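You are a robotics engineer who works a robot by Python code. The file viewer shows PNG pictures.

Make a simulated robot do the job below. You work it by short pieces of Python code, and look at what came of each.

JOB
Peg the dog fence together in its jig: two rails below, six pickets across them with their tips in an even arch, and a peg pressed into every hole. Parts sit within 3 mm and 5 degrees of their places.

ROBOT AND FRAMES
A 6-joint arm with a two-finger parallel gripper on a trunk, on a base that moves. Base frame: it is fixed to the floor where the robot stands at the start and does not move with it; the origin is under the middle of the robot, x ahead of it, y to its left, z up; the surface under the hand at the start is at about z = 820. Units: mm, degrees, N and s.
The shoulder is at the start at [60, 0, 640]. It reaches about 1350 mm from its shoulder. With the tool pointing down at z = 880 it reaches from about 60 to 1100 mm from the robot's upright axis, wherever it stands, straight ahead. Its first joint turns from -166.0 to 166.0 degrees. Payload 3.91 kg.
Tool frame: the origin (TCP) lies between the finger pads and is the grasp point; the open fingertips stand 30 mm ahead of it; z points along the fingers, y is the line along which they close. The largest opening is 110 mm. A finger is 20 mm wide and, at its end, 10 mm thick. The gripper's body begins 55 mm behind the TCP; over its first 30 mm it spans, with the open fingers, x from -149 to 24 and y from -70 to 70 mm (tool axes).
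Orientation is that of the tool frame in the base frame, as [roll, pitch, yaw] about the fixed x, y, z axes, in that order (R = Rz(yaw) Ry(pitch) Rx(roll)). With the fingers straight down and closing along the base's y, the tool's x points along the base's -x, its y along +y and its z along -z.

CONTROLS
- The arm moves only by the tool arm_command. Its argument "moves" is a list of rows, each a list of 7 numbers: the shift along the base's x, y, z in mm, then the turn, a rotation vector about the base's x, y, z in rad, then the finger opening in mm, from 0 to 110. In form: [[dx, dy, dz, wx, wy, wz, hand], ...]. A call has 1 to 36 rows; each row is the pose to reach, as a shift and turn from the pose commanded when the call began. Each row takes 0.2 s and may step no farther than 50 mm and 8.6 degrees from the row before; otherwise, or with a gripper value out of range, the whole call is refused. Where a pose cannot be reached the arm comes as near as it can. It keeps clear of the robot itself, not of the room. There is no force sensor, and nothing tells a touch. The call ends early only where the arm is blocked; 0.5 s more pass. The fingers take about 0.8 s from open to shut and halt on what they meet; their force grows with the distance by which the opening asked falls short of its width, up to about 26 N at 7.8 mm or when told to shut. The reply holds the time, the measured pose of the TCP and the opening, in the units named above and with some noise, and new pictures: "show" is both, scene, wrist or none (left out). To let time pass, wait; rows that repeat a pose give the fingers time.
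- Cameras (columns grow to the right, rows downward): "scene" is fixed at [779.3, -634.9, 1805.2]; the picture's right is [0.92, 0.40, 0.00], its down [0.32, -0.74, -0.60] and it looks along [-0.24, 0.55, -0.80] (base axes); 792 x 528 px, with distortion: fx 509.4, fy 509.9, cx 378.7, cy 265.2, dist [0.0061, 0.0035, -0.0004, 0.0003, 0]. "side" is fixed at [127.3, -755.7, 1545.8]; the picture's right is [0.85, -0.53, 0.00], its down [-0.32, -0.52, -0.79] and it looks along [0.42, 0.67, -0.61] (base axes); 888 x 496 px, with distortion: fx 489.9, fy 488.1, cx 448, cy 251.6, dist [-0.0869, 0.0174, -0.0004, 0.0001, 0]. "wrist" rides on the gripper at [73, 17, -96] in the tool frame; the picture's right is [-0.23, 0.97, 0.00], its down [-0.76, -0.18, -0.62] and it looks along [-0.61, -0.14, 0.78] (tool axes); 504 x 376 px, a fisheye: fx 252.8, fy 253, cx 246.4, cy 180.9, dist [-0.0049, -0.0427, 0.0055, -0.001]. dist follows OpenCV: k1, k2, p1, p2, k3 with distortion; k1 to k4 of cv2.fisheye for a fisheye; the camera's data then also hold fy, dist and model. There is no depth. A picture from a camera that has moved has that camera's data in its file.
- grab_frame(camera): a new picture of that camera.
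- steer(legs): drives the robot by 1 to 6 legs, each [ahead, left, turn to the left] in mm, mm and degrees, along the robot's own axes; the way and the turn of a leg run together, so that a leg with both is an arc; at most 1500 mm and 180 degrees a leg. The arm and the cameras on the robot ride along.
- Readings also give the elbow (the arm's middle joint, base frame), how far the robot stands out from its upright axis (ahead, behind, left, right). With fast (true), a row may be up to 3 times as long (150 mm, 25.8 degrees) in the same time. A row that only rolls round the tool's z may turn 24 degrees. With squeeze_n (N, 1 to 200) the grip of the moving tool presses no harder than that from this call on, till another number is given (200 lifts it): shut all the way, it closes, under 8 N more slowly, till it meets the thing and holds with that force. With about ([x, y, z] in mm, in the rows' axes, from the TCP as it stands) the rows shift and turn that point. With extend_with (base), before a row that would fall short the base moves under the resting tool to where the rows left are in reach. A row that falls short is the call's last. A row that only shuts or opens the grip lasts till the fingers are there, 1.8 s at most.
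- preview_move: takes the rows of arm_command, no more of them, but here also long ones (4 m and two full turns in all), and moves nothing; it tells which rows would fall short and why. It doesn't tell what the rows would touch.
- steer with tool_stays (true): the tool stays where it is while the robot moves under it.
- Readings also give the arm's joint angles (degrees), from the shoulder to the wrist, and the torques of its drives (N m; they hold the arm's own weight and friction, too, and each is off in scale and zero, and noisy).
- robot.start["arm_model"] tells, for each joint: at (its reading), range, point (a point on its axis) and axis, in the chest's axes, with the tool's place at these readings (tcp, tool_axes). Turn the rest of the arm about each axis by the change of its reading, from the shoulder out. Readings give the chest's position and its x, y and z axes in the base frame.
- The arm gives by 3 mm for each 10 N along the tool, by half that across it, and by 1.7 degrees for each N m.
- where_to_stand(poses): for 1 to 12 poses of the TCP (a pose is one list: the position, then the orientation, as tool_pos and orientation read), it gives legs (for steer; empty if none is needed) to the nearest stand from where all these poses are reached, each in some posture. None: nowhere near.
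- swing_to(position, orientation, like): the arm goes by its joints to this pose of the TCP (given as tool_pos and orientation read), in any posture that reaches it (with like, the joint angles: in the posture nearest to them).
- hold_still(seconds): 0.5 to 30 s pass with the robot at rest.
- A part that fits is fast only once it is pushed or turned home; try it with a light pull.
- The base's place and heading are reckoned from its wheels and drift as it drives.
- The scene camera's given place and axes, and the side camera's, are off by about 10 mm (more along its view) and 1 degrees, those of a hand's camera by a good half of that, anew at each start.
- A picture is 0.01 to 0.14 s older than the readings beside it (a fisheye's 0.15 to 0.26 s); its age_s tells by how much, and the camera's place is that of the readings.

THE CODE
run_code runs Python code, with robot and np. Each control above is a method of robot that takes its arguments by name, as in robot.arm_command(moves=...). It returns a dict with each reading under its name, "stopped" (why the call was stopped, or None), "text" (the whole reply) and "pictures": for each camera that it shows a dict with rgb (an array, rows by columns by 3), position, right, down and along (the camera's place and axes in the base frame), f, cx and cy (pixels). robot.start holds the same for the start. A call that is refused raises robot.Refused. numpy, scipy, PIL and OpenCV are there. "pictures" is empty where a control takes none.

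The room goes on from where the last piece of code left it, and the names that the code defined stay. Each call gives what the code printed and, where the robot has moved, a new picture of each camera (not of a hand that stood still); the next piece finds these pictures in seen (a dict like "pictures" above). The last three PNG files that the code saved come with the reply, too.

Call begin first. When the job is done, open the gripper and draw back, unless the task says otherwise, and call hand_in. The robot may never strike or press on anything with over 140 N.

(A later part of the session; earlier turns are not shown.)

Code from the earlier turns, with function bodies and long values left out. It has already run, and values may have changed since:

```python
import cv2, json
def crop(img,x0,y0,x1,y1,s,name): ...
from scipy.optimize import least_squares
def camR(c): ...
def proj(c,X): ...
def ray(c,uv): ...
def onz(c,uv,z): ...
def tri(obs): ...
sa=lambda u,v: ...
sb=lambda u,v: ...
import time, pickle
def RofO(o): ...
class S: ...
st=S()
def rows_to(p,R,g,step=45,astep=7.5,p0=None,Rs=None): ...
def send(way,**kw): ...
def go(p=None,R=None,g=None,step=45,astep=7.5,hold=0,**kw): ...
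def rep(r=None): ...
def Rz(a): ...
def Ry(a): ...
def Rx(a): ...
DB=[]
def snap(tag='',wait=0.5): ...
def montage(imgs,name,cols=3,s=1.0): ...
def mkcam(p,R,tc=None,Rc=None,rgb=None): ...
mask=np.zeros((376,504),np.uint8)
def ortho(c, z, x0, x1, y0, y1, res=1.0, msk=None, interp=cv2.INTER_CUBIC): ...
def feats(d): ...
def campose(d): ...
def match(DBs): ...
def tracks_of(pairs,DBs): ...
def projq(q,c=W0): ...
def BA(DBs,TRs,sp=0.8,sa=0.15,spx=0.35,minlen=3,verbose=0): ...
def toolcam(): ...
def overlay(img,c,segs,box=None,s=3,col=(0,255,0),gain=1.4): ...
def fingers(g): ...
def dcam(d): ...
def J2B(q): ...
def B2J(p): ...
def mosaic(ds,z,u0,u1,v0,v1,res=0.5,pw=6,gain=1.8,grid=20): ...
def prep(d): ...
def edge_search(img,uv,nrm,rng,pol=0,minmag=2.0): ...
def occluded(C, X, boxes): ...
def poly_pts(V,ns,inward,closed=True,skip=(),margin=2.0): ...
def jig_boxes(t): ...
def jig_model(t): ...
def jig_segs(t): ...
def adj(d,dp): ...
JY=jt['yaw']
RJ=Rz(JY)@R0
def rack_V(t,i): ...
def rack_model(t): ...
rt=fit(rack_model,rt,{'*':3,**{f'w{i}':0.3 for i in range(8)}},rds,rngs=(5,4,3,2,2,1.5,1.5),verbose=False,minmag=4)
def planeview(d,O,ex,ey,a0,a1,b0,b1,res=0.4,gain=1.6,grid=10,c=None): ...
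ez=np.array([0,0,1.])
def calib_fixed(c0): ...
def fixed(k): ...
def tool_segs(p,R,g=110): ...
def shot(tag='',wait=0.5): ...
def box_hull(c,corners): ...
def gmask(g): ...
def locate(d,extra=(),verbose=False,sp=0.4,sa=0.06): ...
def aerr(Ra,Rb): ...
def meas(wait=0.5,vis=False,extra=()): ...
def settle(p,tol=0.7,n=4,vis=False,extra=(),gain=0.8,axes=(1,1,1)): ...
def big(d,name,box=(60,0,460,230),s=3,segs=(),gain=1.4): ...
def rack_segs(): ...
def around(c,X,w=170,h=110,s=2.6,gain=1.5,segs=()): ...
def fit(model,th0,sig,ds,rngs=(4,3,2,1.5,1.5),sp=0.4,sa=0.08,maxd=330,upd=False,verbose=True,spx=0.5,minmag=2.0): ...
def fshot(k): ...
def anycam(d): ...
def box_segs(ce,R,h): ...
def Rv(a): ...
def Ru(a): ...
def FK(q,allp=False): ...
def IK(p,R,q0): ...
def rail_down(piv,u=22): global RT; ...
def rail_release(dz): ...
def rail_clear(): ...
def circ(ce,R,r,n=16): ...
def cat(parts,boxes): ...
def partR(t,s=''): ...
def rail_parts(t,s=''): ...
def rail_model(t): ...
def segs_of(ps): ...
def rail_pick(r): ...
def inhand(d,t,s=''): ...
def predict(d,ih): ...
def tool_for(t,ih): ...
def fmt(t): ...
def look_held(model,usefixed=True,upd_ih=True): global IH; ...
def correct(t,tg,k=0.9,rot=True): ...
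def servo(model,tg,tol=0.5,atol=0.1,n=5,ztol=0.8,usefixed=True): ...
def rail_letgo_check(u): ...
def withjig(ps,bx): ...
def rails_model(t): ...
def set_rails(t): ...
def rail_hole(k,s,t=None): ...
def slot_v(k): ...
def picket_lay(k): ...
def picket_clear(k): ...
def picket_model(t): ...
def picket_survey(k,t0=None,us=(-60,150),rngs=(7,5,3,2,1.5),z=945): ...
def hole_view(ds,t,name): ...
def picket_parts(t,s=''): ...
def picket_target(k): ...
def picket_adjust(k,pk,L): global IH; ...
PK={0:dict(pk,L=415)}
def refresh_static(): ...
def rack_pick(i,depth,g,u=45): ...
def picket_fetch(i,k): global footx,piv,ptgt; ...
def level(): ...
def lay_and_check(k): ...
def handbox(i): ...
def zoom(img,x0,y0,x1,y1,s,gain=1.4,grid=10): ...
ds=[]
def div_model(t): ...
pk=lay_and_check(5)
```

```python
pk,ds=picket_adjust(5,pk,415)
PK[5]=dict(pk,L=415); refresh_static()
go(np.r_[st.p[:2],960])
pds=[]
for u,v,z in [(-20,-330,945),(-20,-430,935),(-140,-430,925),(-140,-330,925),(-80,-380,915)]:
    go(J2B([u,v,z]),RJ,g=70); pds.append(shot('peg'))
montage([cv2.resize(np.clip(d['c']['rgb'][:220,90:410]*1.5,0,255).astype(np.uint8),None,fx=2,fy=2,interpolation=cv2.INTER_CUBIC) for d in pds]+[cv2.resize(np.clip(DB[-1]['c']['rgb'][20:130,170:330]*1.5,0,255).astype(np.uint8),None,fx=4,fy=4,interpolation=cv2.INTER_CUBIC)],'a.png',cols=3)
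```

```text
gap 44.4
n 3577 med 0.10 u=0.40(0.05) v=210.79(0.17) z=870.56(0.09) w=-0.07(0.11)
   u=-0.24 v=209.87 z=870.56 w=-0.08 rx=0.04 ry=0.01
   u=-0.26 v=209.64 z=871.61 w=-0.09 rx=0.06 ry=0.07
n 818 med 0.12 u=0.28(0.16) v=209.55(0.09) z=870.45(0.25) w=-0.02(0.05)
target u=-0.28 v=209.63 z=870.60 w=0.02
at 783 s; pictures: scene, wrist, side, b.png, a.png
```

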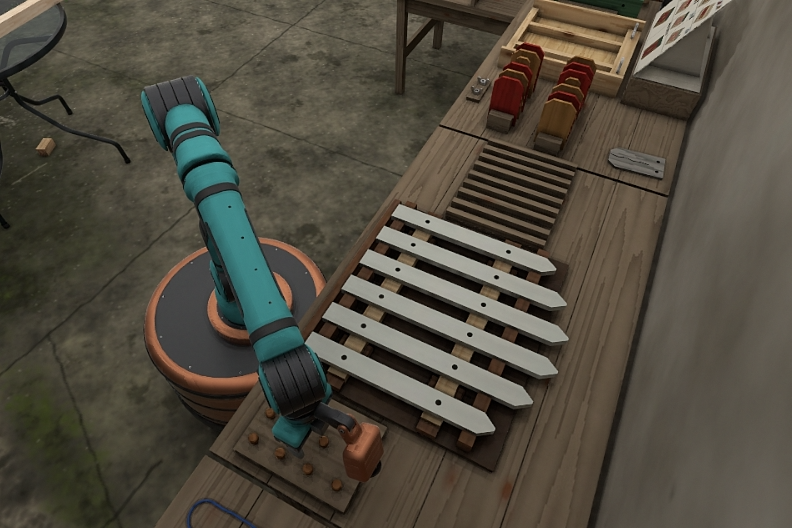

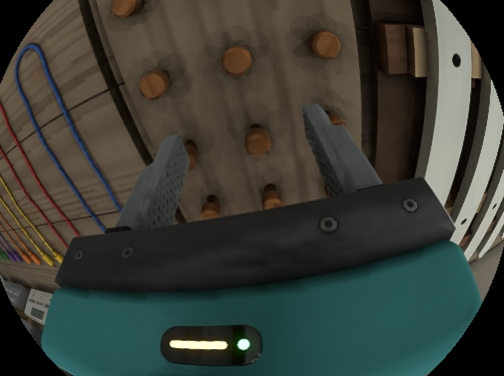

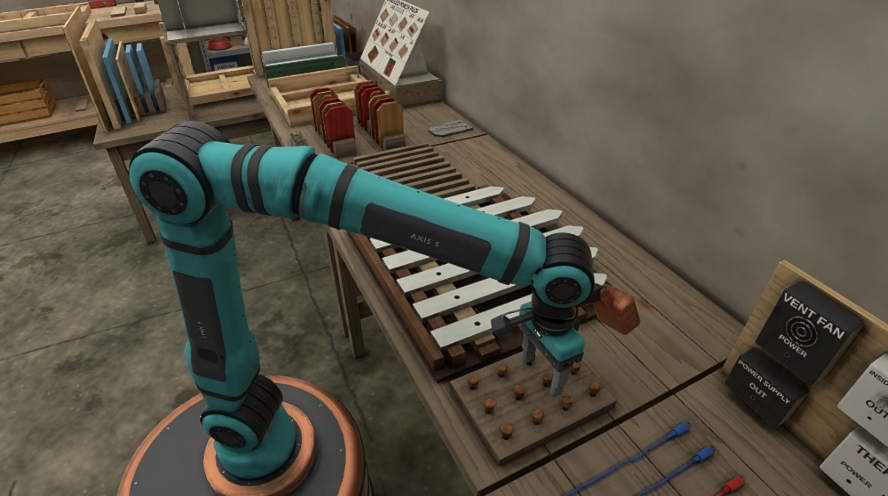

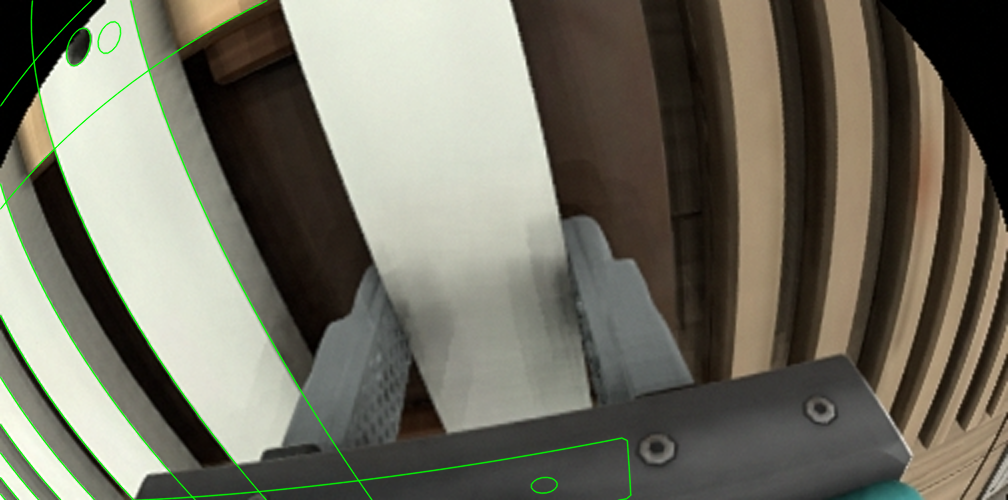

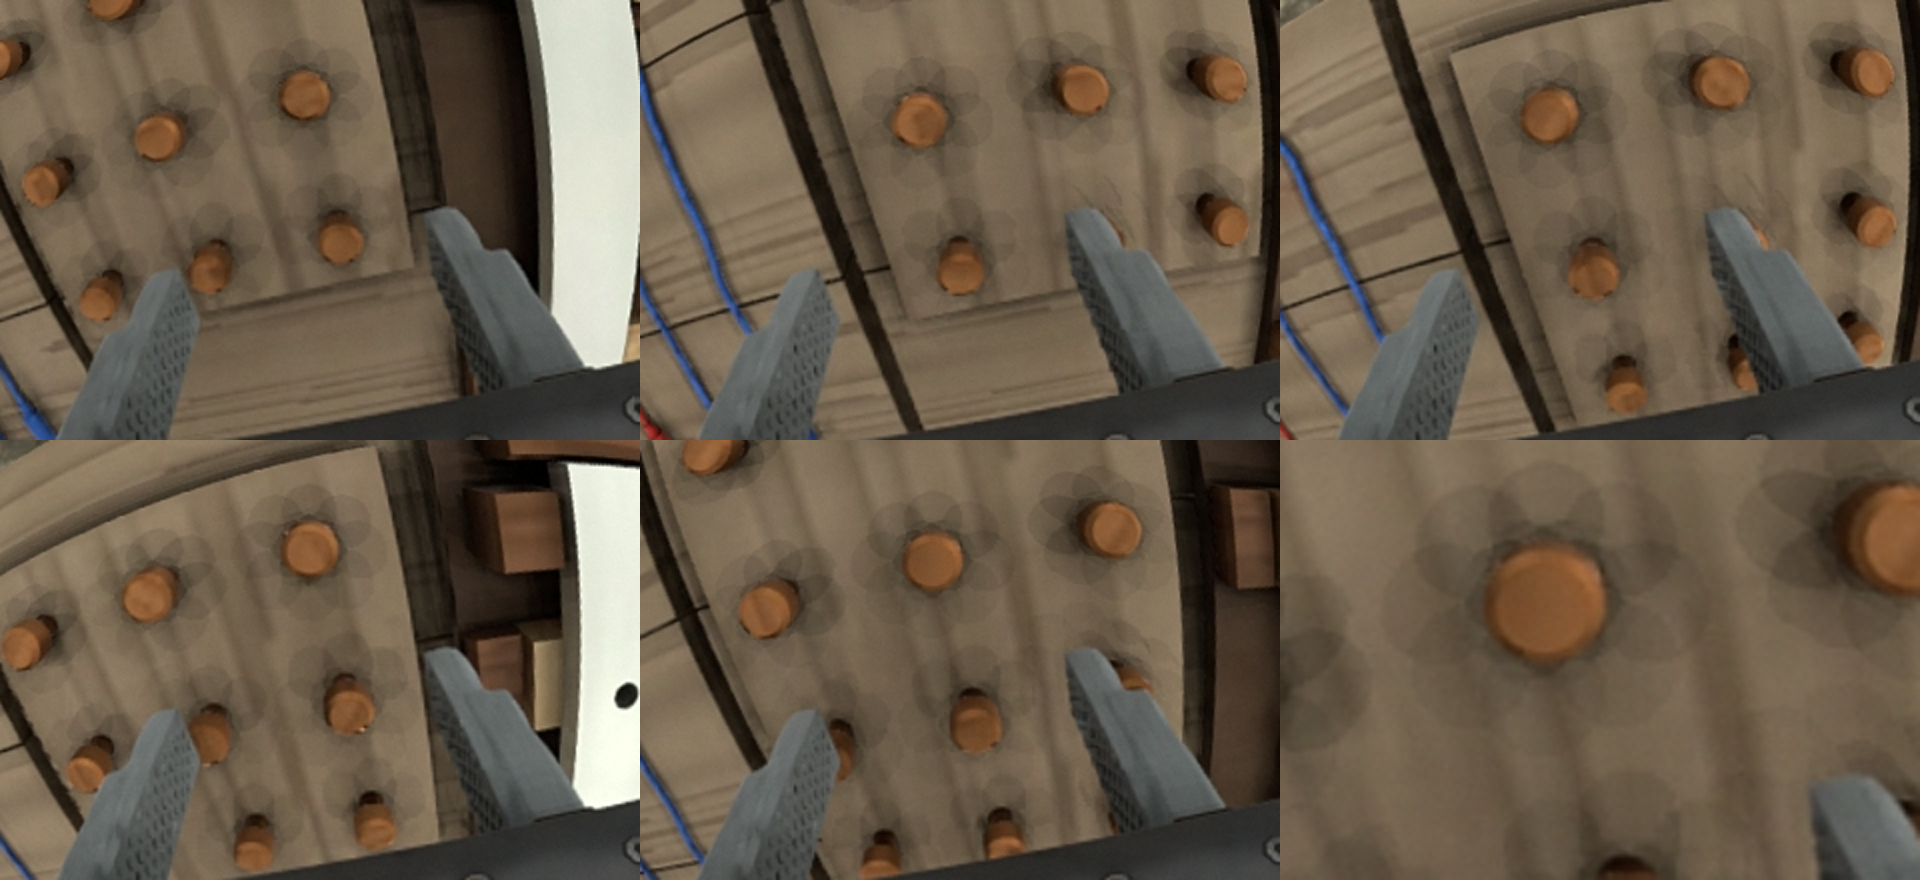

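```python
def orange(d):
    if 'or' not in d:
        f=cv2.GaussianBlur(d['c']['rgb'].astype(np.float32),(0,0),0.5)+6; o=(np.log(f[...,0])-np.log(f[...,1]))*200
        d['or']=np.dstack([o,o,o]).astype(np.float32)
    return d['or']
NA=24; DIRS=np.c_[np.cos(np.arange(NA)*2*np.pi/NA),np.sin(np.arange(NA)*2*np.pi/NA)]
def head_pts(top,R,r,h,ch=1.0):
    a=np.linspace(0,2*np.pi,48,endpoint=False); u=np.c_[np.cos(a),np.sin(a),0*a]@R.T; z=R[:,2]
    return np.r_[top+u*(r-ch),top+u*r-z*ch,top+u*r-z*(h-0.3)]
def support(c,X):
    uv=proj(c,X); s=uv@DIRS.T; k=s.argmax(0); return s.max(0),uv[k],k
def fit_pegs(pg,shape,ds,free_shape=True,rngs=(4,3,2,1.5,1.5),maxd=260,sp=0.4,verbose=True):
    n=len(pg); x=np.r_[np.array(pg).ravel(),shape,np.zeros(3*len(ds))]; x0=x.copy()
    def pts(x,j): return head_pts(J2B([x[2*j],x[2*j+1],x[2*n]]),np.eye(3),x[2*n+1],x[2*n+2])
    for rng in rngs:
        obs=[]
        for i,d in enumerate(ds):
            dp=x[2*n+3+3*i:][:3]; c=mkcam(d['pt']+dp,d['Rt']); c0=mkcam(d['pt'],d['Rt']); mk=d.get('mask',mask)
            for j in range(n):
                top=J2B([x[2*j],x[2*j+1],x[2*n]]); dd=top-c['position']
                if np.linalg.norm(dd)>maxd or dd@c['along']<0.55*np.linalg.norm(dd): continue
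                s,uv,k=support(c,pts(x,j))
                if uv.min()<5 or uv[:,0].max()>498 or uv[:,1].max()>370 or (mk[uv[:,1].astype(int),uv[:,0].astype(int)]==0).any(): continue
                ax=proj(c,top-[0,0,20])[0]-proj(c,top)[0]; L=np.linalg.norm(ax)
                use=(DIRS@ax/L<0.6)|(L<5)
                off,mag,ok=edge_search(orange(d),uv,-DIRS,rng,1,3); ok&=use
                obs.append((i,j,c0,ok,(s-off)[ok]))
        def res(x):
            o=[(support(c0,pts(x,j)-x[2*n+3+3*i:][:3])[0][ok]-sv)/0.6 for i,j,c0,ok,sv in obs]
            return np.r_[np.concatenate(o),(x[:2*n]-x0[:2*n])/5,(x[2*n:2*n+3]-x0[2*n:2*n+3])/(4 if free_shape else 0.02),x[2*n+3:]/sp]
        so=least_squares(res,x,loss='soft_l1',max_nfev=4); x=so.x
    if verbose: print('views',len(obs),'med',np.median(np.abs(so.fun))*0.6,'shape',x[2*n:2*n+3])
    return x[:2*n].reshape(n,2),x[2*n:2*n+3],x[2*n+3:].reshape(-1,3)
pg0=[(u+5,v-10) for v in (-319.5,-375.5,-432) for u in (-176.5,-115,-54,7)]
# the mosaic was drawn in the present jig frame
pg0=[(u,v) for v in (-319.5,-375.5,-432) for u in (-176.5,-115,-54,7)]
pall=pds+[DB[i] for i in (10,11,12,14,15,16,17,19,20,21)]
t_=time.time()
PG,PS,dps=fit_pegs(pg0,[865,9,14],pall); print(PG,time.time()-t_)
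def peg_segs(top,R=np.eye(3)):
    X=head_pts(top,R,PS[1],PS[2]); return [np.vstack([X[:48],X[:1]]),np.vstack([X[96:],X[96:97]])]
montage([overlay(pall[i]['c']['rgb'],mkcam(pall[i]['pt']+dps[i],pall[i]['Rt']),sum([peg_segs(J2B([*p,PS[0]])) for p in PG],[]),(90,0,410,220),s=3,gain=1.5) for i in (3,4)],'a.png',cols=2)
```

```text
views 90 med 0.2290939632437201 shape [866.95   9.13   6.94]
[[-174.68 -319.73]
 [-114.95 -319.83]
 [ -55.17 -319.97]
 [   4.55 -320.34]
 [-174.6  -374.85]
 [-114.89 -374.55]
 [ -55.23 -374.64]
 [   4.85 -374.85]
 [-174.58 -429.45]
 [-114.87 -429.63]
 [ -55.11 -429.86]
 [   4.81 -429.67]] 18.312415838241577
at 783 s; pictures: a.png
```

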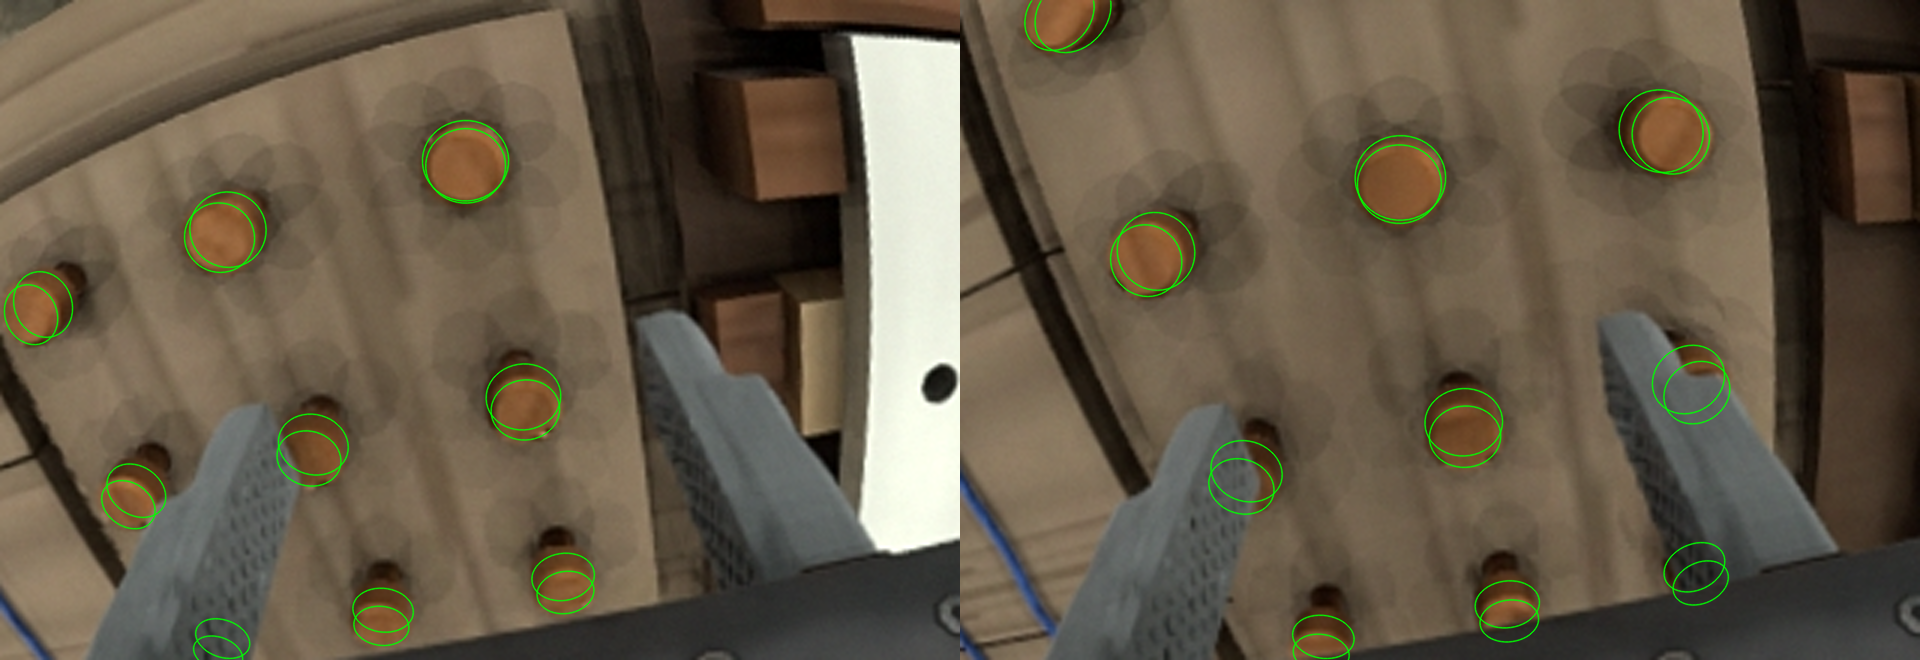

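```python
cand=[i for i,d in enumerate(DB) if 'pt' in d and abs(d['Rt'][2,2])<0.6 and B2J(d['pt'])[1]<-170 and d['gap']>60]
print(cand)
d=DB[cand[-1]]; c=dcam(d); ims=[]
for j in (1,2,3,6):
    O=J2B([*PG[j],0]); dv=O-c['position']; dv[2]=0; D=np.linalg.norm(dv); dv/=D; ex=np.cross(dv,ez)
    print('elev',np.degrees(np.arctan2(c['position'][2]-860,D)))
    ims.append(planeview(d,O,ex,ez,-20,20,830,885,res=0.1,gain=2,grid=5))
montage(ims,'a.png',cols=4)
```

```text
[194]
elev 16.783682319921713
elev 17.280272307704827
elev 16.660992372182196
elev 14.038468013861156
at 783 s; pictures: a.png
```

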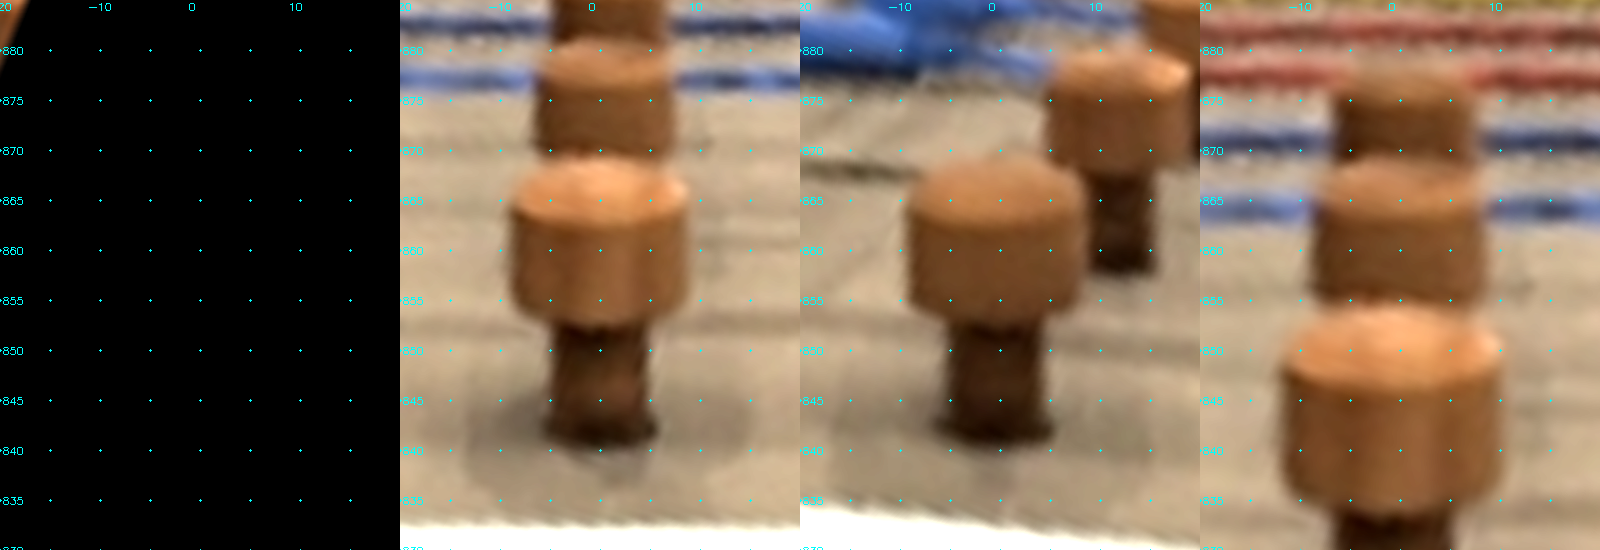

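```python
PS=np.array([867.0,9.0,12.0])
def peg_pick(j):
    pg=J2B([*PG[j],887.5])
    go(np.r_[st.p[:2],max(st.p[2],945)])
    go(np.r_[pg[:2],945],RJ,g=30); go(pg+[0,0,18],step=15); settle(pg+[0,0,18],tol=1.0)
    go(st.p-[0,0,18],step=6); d0=settle(pg,tol=0.55,n=5)
    go(g=0,hold=2); d=meas(); pm=(d['pt']+d0['pt'])/2
    print('gap',d['gap'],'off',B2J(pm)-[*PG[j],887.5]); assert 15<d['gap']<19
    ih=d['Rt'].T@(J2B([*PG[j],PS[0]])-pm)
    go(st.p+[0,0,26],step=5); go(st.p+[0,0,40],step=20)
    return ih,d
PIH,d0=peg_pick(3); print(PIH)
go(J2B([0,-210,950])); d=meas(); rep()
go(J2B([105,-210,950])); d2=meas()
c=fixed('side'); c2=fixed('scene')
ims=[overlay(x['c']['rgb'],toolcam(),[],(190,70,300,180),s=6,gain=1.3) for x in (d0,d,d2)]
montage(ims,'a.png')
ims=[]
for cc in (c,c2):
    O=d2['pt']+d2['Rt']@PIH; dv=O-cc['position']; dv[2]=0; dv/=np.linalg.norm(dv)
    ims.append(planeview(None,O,np.cross(dv,ez),ez,-30,30,-60,20,res=0.15,gain=1.5,grid=10,c=cc))
O=d['pt']+d['Rt']@PIH; dv=O-dcam(d)['position']; dv[2]=0; dv/=np.linalg.norm(dv)
ims.append(planeview(d,O,np.cross(dv,ez),ez,-30,30,-60,20,res=0.15,gain=1.5,grid=10))
montage(ims,'b.png')
```

```text
gap 16.4 off [ 0.48 -0.38  0.23]
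[ 0.49  0.35 20.73]
t 802.2 pos [624.8, -231.2, 951.5] err [ 3.26 -1.42  1.5 ] aerr [ 0.09 -0.11  0.04] gap 16.4 q [22.4, 1.6, 0.0, 100.7, 0.1, 77.5, -18.4] tq [-2.18, -30.54, -0.35, -20.69, 0.2, -0.54, 0.27]
at 804 s; pictures: scene, wrist, side, a.png, b.png
```

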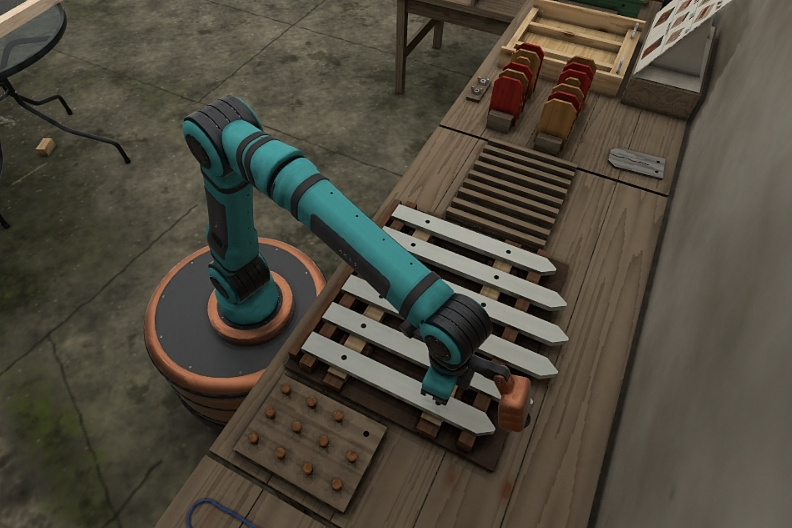

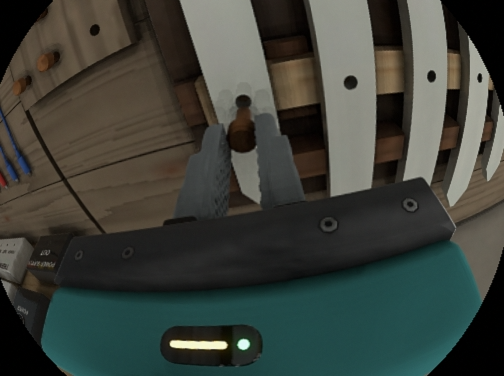

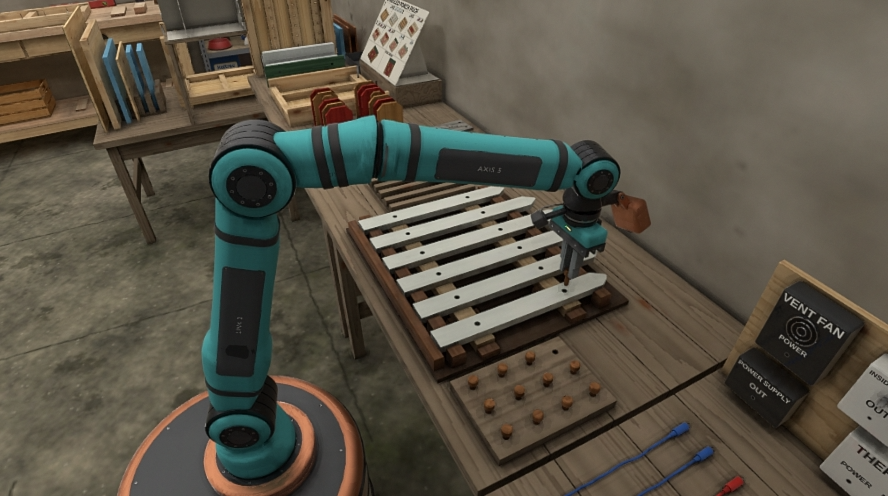

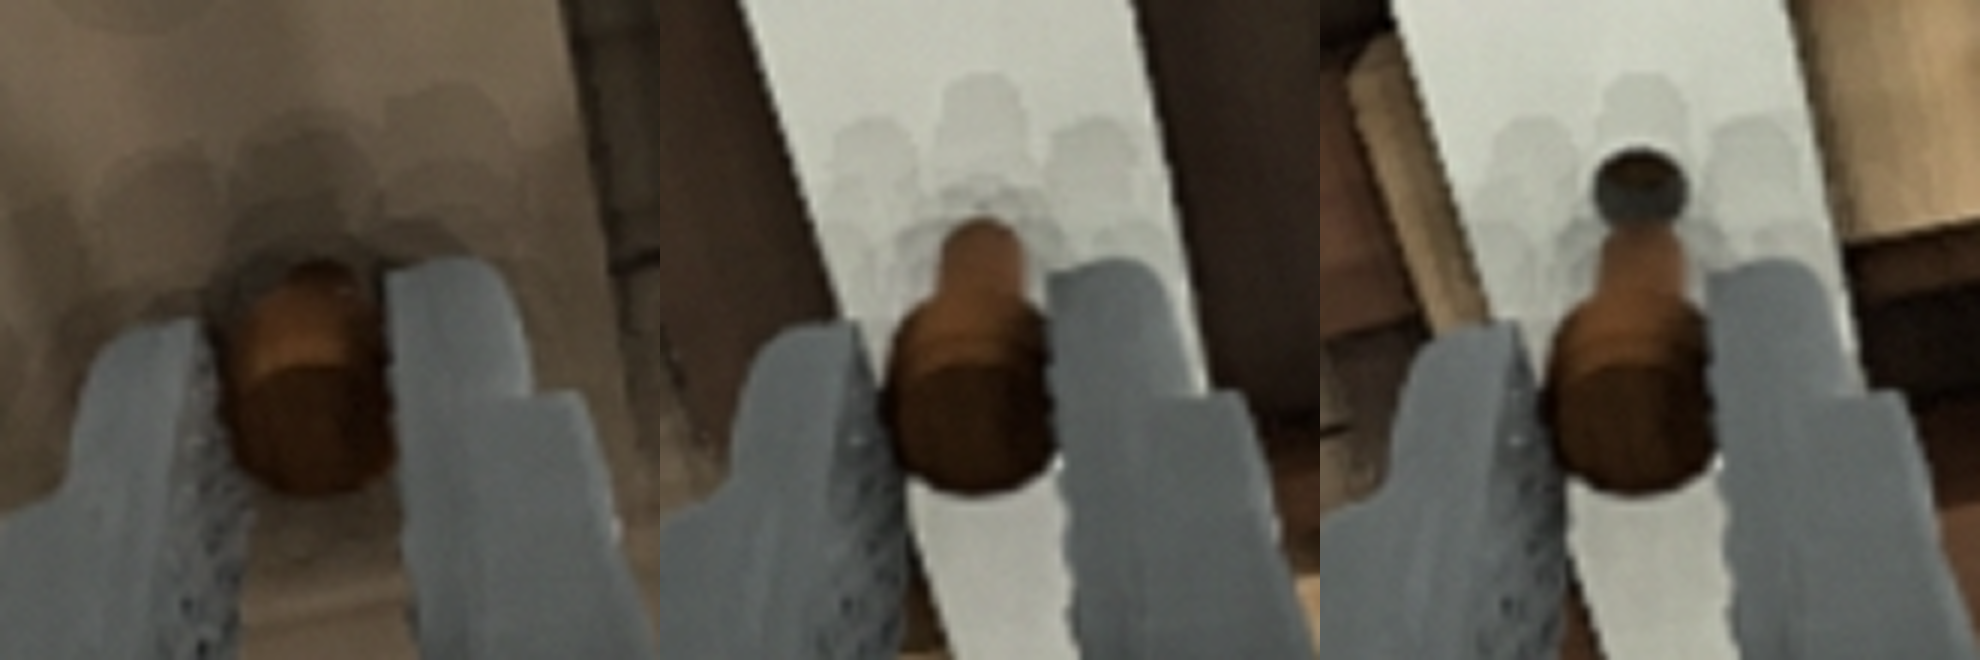

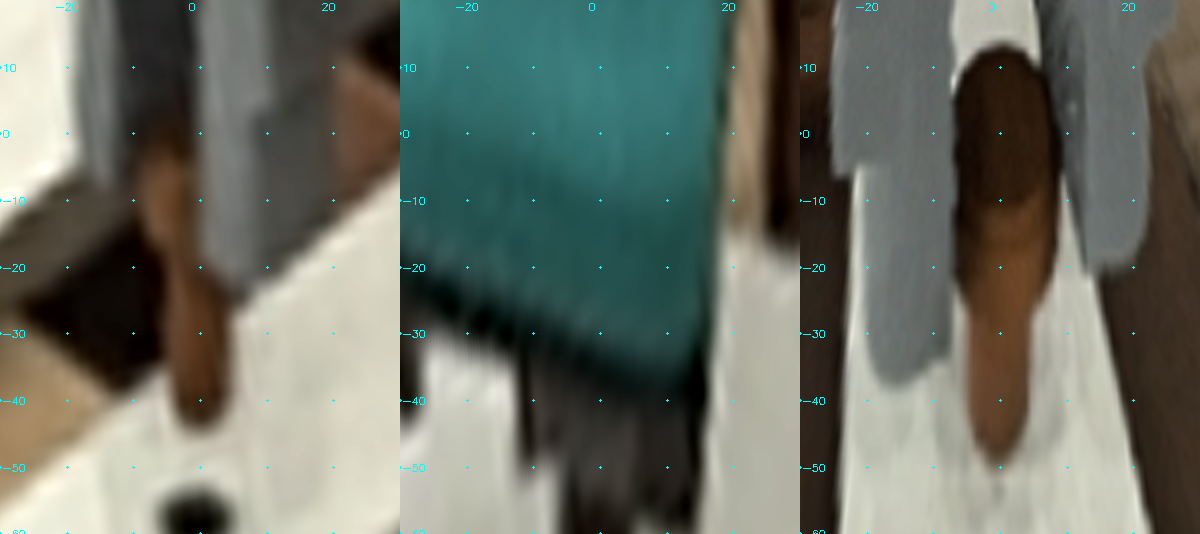

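```python
def ring(top,R,r,dz,n=72):
    a=np.linspace(0,2*np.pi,n,endpoint=False); return top+(np.c_[np.cos(a)*r,np.sin(a)*r,np.full(n,dz)])@R.T
PEGL=42.0
def peg_geo(x):
    top=x[:3]; R=Ry(x[3])@Rx(x[4])      # tool frame: +z toward the tip
    head=np.r_[ring(top,R,8,0),ring(top,R,9,1),ring(top,R,9,11.8)]
    sh=np.r_[ring(top,R,5,PEGL-x[6]),ring(top,R,x[5],PEGL)]
    return head,sh,top+R@[0,0,PEGL],R
def peg_fit(d,ih,tip=(3.0,4.0),stip=0.01,sx=0.4,verbose=True):
    c=toolcam(); x0=np.r_[ih,0,0,tip]; x=x0.copy(); img=prep(d)
    ax=proj(c,ih+[0,0,42])[0]-proj(c,ih)[0]; a0=np.arctan2(ax[1],ax[0])
    ah=a0+np.pi+np.radians(np.linspace(-45,35,9)); at=a0+np.radians(np.linspace(-90,70,17))
    Dh=np.c_[np.cos(ah),np.sin(ah)]; Dt=np.c_[np.cos(at),np.sin(at)]
    def sup(x):
        h,s,_,_=peg_geo(x); uh=proj(c,h); us=proj(c,s); a=uh@Dh.T; b=us@Dt.T
        return np.r_[a.max(0),b.max(0)],np.r_[uh[a.argmax(0)],us[b.argmax(0)]]
    D=np.r_[Dh,Dt]
    for rng in (4,2.5,1.5):
        s,uv=sup(x); off,mag,ok=edge_search(img,uv,-D,rng,-1,6); sv=s-off-0.15
        so=least_squares(lambda y:np.r_[(sup(y)[0]-sv)[ok]/0.4,(y-x0)/np.array([sx,0.4,0.35,1.5,0.7,stip,stip])],x,loss='soft_l1'); x=so.x
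    if verbose: print('peg fit',x,'tip',peg_geo(x)[2],'n',ok.sum(),'rms %.2f'%(0.4*np.std(so.fun[:ok.sum()])))
    return x
def peg_ov(d,x,hole=None):
    h,s,_,_=peg_geo(x); sg=[h[:72],h[144:],s[:72],s[72:]]
    if hole is not None: sg.append({'p':(ring(J2B(hole),np.eye(3),5.9,0)-d['pt'])@d['Rt'],'c':(255,0,0)})
    return overlay(d['c']['rgb'],toolcam(),sg,(205,80,285,165),s=6,gain=1.3)
x=peg_fit(d,PIH); x2=peg_fit(d,PIH,stip=2)
def pk_hole(k,s):
    t=PK[k]; return B2J(J2B([t['u'],t['v'],t['z']])+partR(t)@[105.05*(1 if s=='F' else -1),0,0])
def static_model(t): return withjig([],[])
def pegmask(d,x):
    h,s,_,_=peg_geo(x); m=np.zeros((376,504),np.uint8); c=toolcam()
    cv2.fillConvexPoly(m,cv2.convexHull(np.round(proj(c,np.r_[h,s])).astype(np.int32)),255)
    d['mask']=d['mask']&~cv2.dilate(m,np.ones((5,5),np.uint8))
SM=[None]
def loc(d):
    if SM[0] is None: SM[0]=static_model({})
    fit(lambda t:SM[0],{'a':0.},{'a':0.001},[d],rngs=(2.5,1.5,1.5),upd=True,verbose=False,sp=0.4,sa=0.06,maxd=260,minmag=3); return d
pegmask(d2,x); loc(d2); print(fit.dp, B2J(d2['pt']+d2['Rt']@peg_geo(x)[2]), pk_hole(0,'F'),rail_hole(0,'F'))
montage([peg_ov(d,x),peg_ov(d,x2),peg_ov(d2,x,pk_hole(0,'F'))],'a.png')
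```

```text
peg fit [ 0.66  0.19 20.86 -1.36 -0.57  3.    4.  ] tip [-0.33  0.61 62.84] n 26 rms 0.24
peg fit [ 0.7   0.19 20.88 -1.94 -0.41  3.    3.04] tip [-0.72  0.49 62.85] n 26 rms 0.23
[[-0.05  0.19 -0.17  0.02  0.    0.01]] [ 106.78 -210.48  886.3 ] [ 105.6  -210.61  870.59] [ 105.23 -210.62  854.75]
at 804 s; pictures: a.png
```

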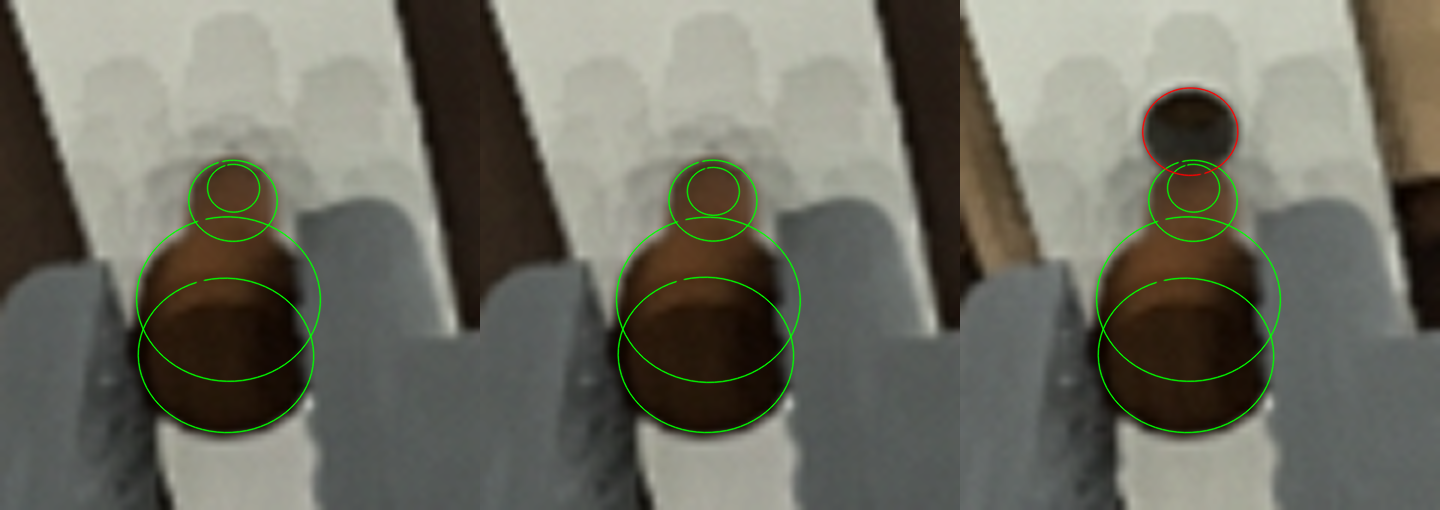

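```python
def peg_geo(x):
    top=x[:3]; R=Ry(x[3])@Rx(x[4])
    head=np.r_[ring(top,R,7,0),ring(top,R,9,2),ring(top,R,9,11.8)]
    sh=np.r_[ring(top,R,5,PEGL-x[6]),ring(top,R,x[5],PEGL)]
    return head,sh,top+R@[0,0,PEGL],R
PX=peg_fit(d,PIH)
def tip_now():
    d=meas(); pegmask(d,PX); loc(d); return d,B2J(d['pt']+d['Rt']@peg_geo(PX)[2])
def peg_servo(k,s,ztip=874.0,tol=0.4,n=8):
    tg=(pk_hole(k,s)+rail_hole(k,s))/2; tg[2]=ztip
    for i in range(n+1):
        d,tp=tip_now(); e=tg-tp
        if np.abs(e[:2]).max()<tol and abs(e[2])<1.2: break
        if i<n: go(st.p+Rz(JY)@e*(0.95 if i==0 else 0.75))
    print('servo',i,'err',-e); return d,tp
d,tp=peg_servo(0,'F',ztip=878,tol=0.8)
d,tp=peg_servo(0,'F'); ims=[peg_ov(d,PX,pk_hole(0,'F'))]
z0=st.p[2]; tq0=np.array(d['tq']); lag0=d['pt'][2]-st.p[2]
for dz in (6,12,18,22,26,30):
    go([st.p[0],st.p[1],z0-dz],step=3); d,tp=tip_now(); lag=d['pt'][2]-st.p[2]-lag0
    print(dz,'tip',tp,'lag %.1f'%lag,'dtq',np.array(d['tq'])-tq0,'gap',d['gap']); ims.append(peg_ov(d,PX,pk_hole(0,'F')))
    if lag>2.5: break
montage(ims,'a.png',cols=4)
```

```text
peg fit [ 0.15  0.05 20.6  -0.44 -0.81  3.    4.  ] tip [-0.17  0.65 62.59] n 26 rms 0.26
servo 2 err [-0.2   0.08  0.91]
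servo 6 err [0.16 0.27 0.14]
6 tip [ 105.58 -209.9   868.56] lag 0.4 dtq [ 0.12 -0.21 -0.04 -0.25 -0.03 -0.01  0.  ] gap 16.4
12 tip [ 105.66 -210.3   862.72] lag 0.6 dtq [ 0.1   0.    0.    0.02 -0.02 -0.02 -0.01] gap 16.4
18 tip [ 106.02 -210.34  859.46] lag 3.3 dtq [ 0.49  3.68 -0.07  2.85 -0.19  0.19 -0.03] gap 16.4
at 817 s; pictures: scene, wrist, side, a.png
```

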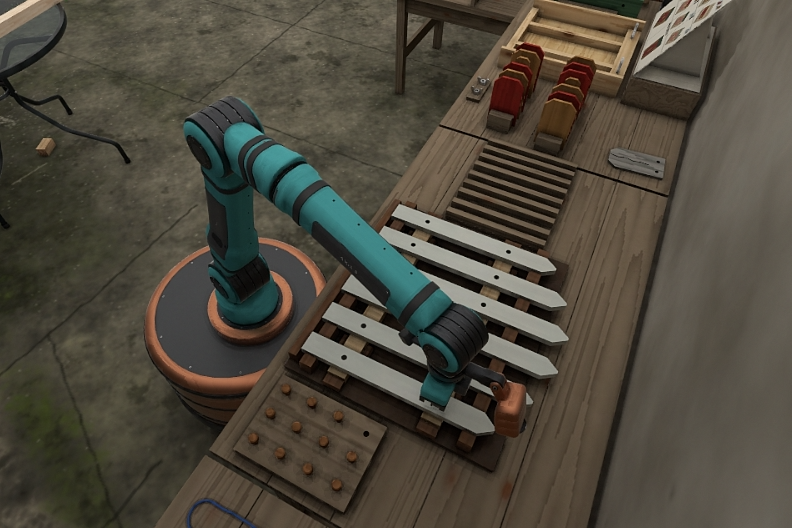

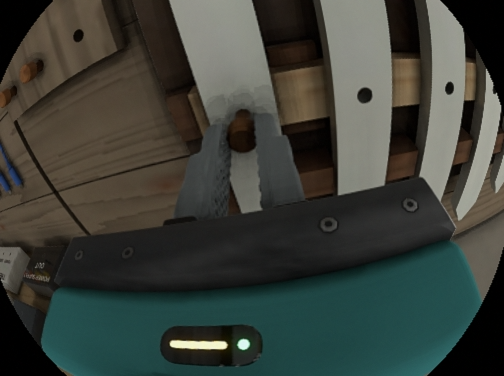

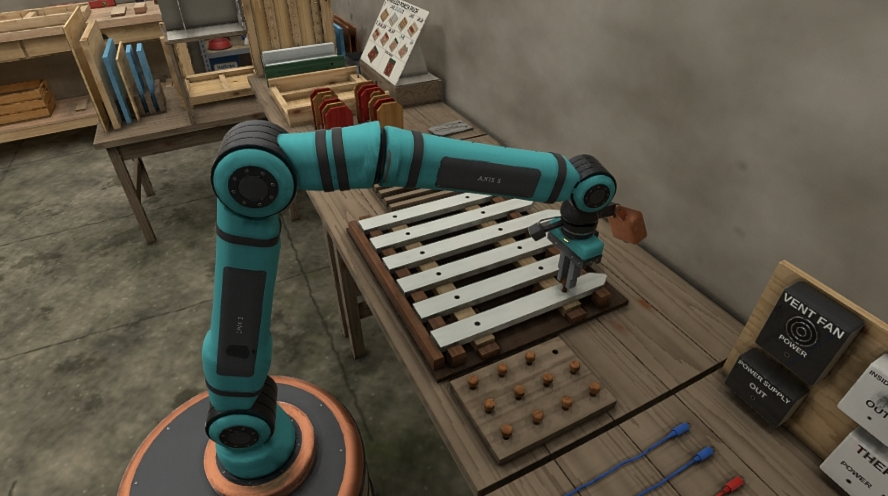

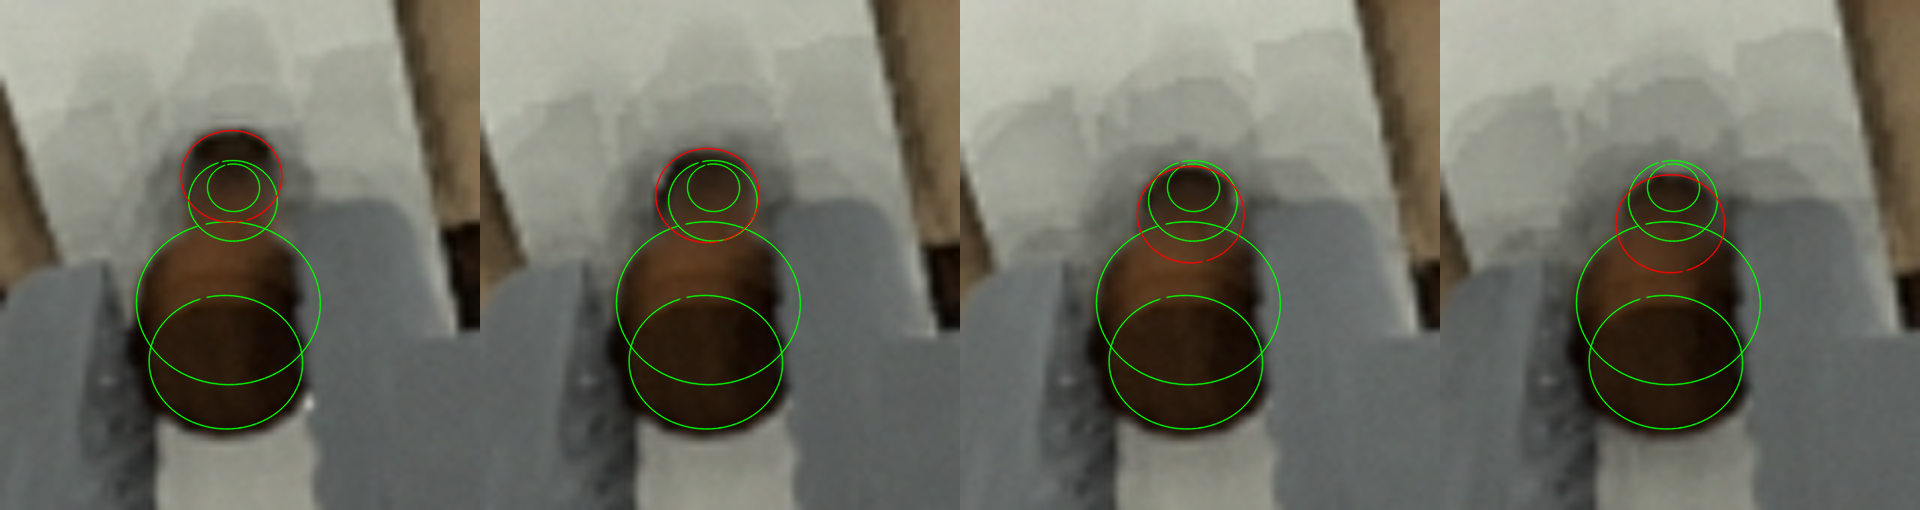

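```python
def force(d,tq0):
    # vertical force from the shoulder and elbow drives
    q=np.array(d['q']); p,_,pts=FK(q,True); dt=np.array(d['tq'])-tq0
    r2=np.linalg.norm((p-pts[1])[:2])/1000; r4=np.linalg.norm((p-pts[3])[:2])/1000
    return dt[1]/r2,dt[3]/r4
ims=[]
for dz in (20,22,24,26,28,30,32,34,36):
    go([st.p[0],st.p[1],z0-dz],step=3); d,tp=tip_now(); lag=d['pt'][2]-st.p[2]-lag0; F=force(d,tq0)
    print(dz,'tip',tp,'lag %.1f'%lag,'F %.1f %.1f'%F,'dtq',np.array(d['tq'])-tq0,'gap',d['gap']); ims.append(peg_ov(d,PX,pk_hole(0,'F')))
    if max(F)>22 or tp[2]<841: break
montage(ims,'a.png',cols=4,s=0.8)
```

```text
20 tip [ 106.01 -210.39  856.92] lag 2.8 F 3.2 3.7 dtq [ 1.26  2.24 -0.11  2.01 -0.44  0.1   0.02] gap 16.4
22 tip [ 105.99 -210.34  854.29] lag 2.2 F 4.5 5.1 dtq [ 0.93  3.16  0.14  2.8  -0.37  0.19  0.02] gap 16.4
24 tip [ 105.92 -210.37  853.24] lag 3.1 F 7.1 6.5 dtq [ 0.69  4.98  0.05  3.54 -0.35  0.36  0.03] gap 16.4
26 tip [ 105.99 -210.34  852.78] lag 4.6 F 8.7 8.4 dtq [ 0.8   6.13  0.    4.56 -0.26  0.34 -0.05] gap 16.4
28 tip [ 105.94 -210.24  852.23] lag 6.1 F 13.3 9.9 dtq [-0.57  9.38  0.02  5.36  0.06 -0.16  0.02] gap 16.4
30 tip [ 105.61 -210.04  851.06] lag 6.9 F 15.7 14.1 dtq [ 0.37 11.05  0.08  7.68 -0.08  0.   -0.04] gap 16.4
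32 tip [ 106.09 -209.77  848.93] lag 6.8 F 17.1 14.7 dtq [-0.45 12.1   0.    7.97  0.05  0.   -0.01] gap 16.4
34 tip [ 105.63 -209.89  847.54] lag 7.4 F 17.5 15.8 dtq [-0.06 12.38  0.21  8.57  0.04  0.09 -0.06] gap 16.4
36 tip [ 106.16 -210.05  846.19] lag 8.0 F 17.6 15.1 dtq [ 0.44 12.45  0.12  8.2  -0.13 -0.22 -0.04] gap 16.4
at 826 s; pictures: scene, wrist, side, a.png
```

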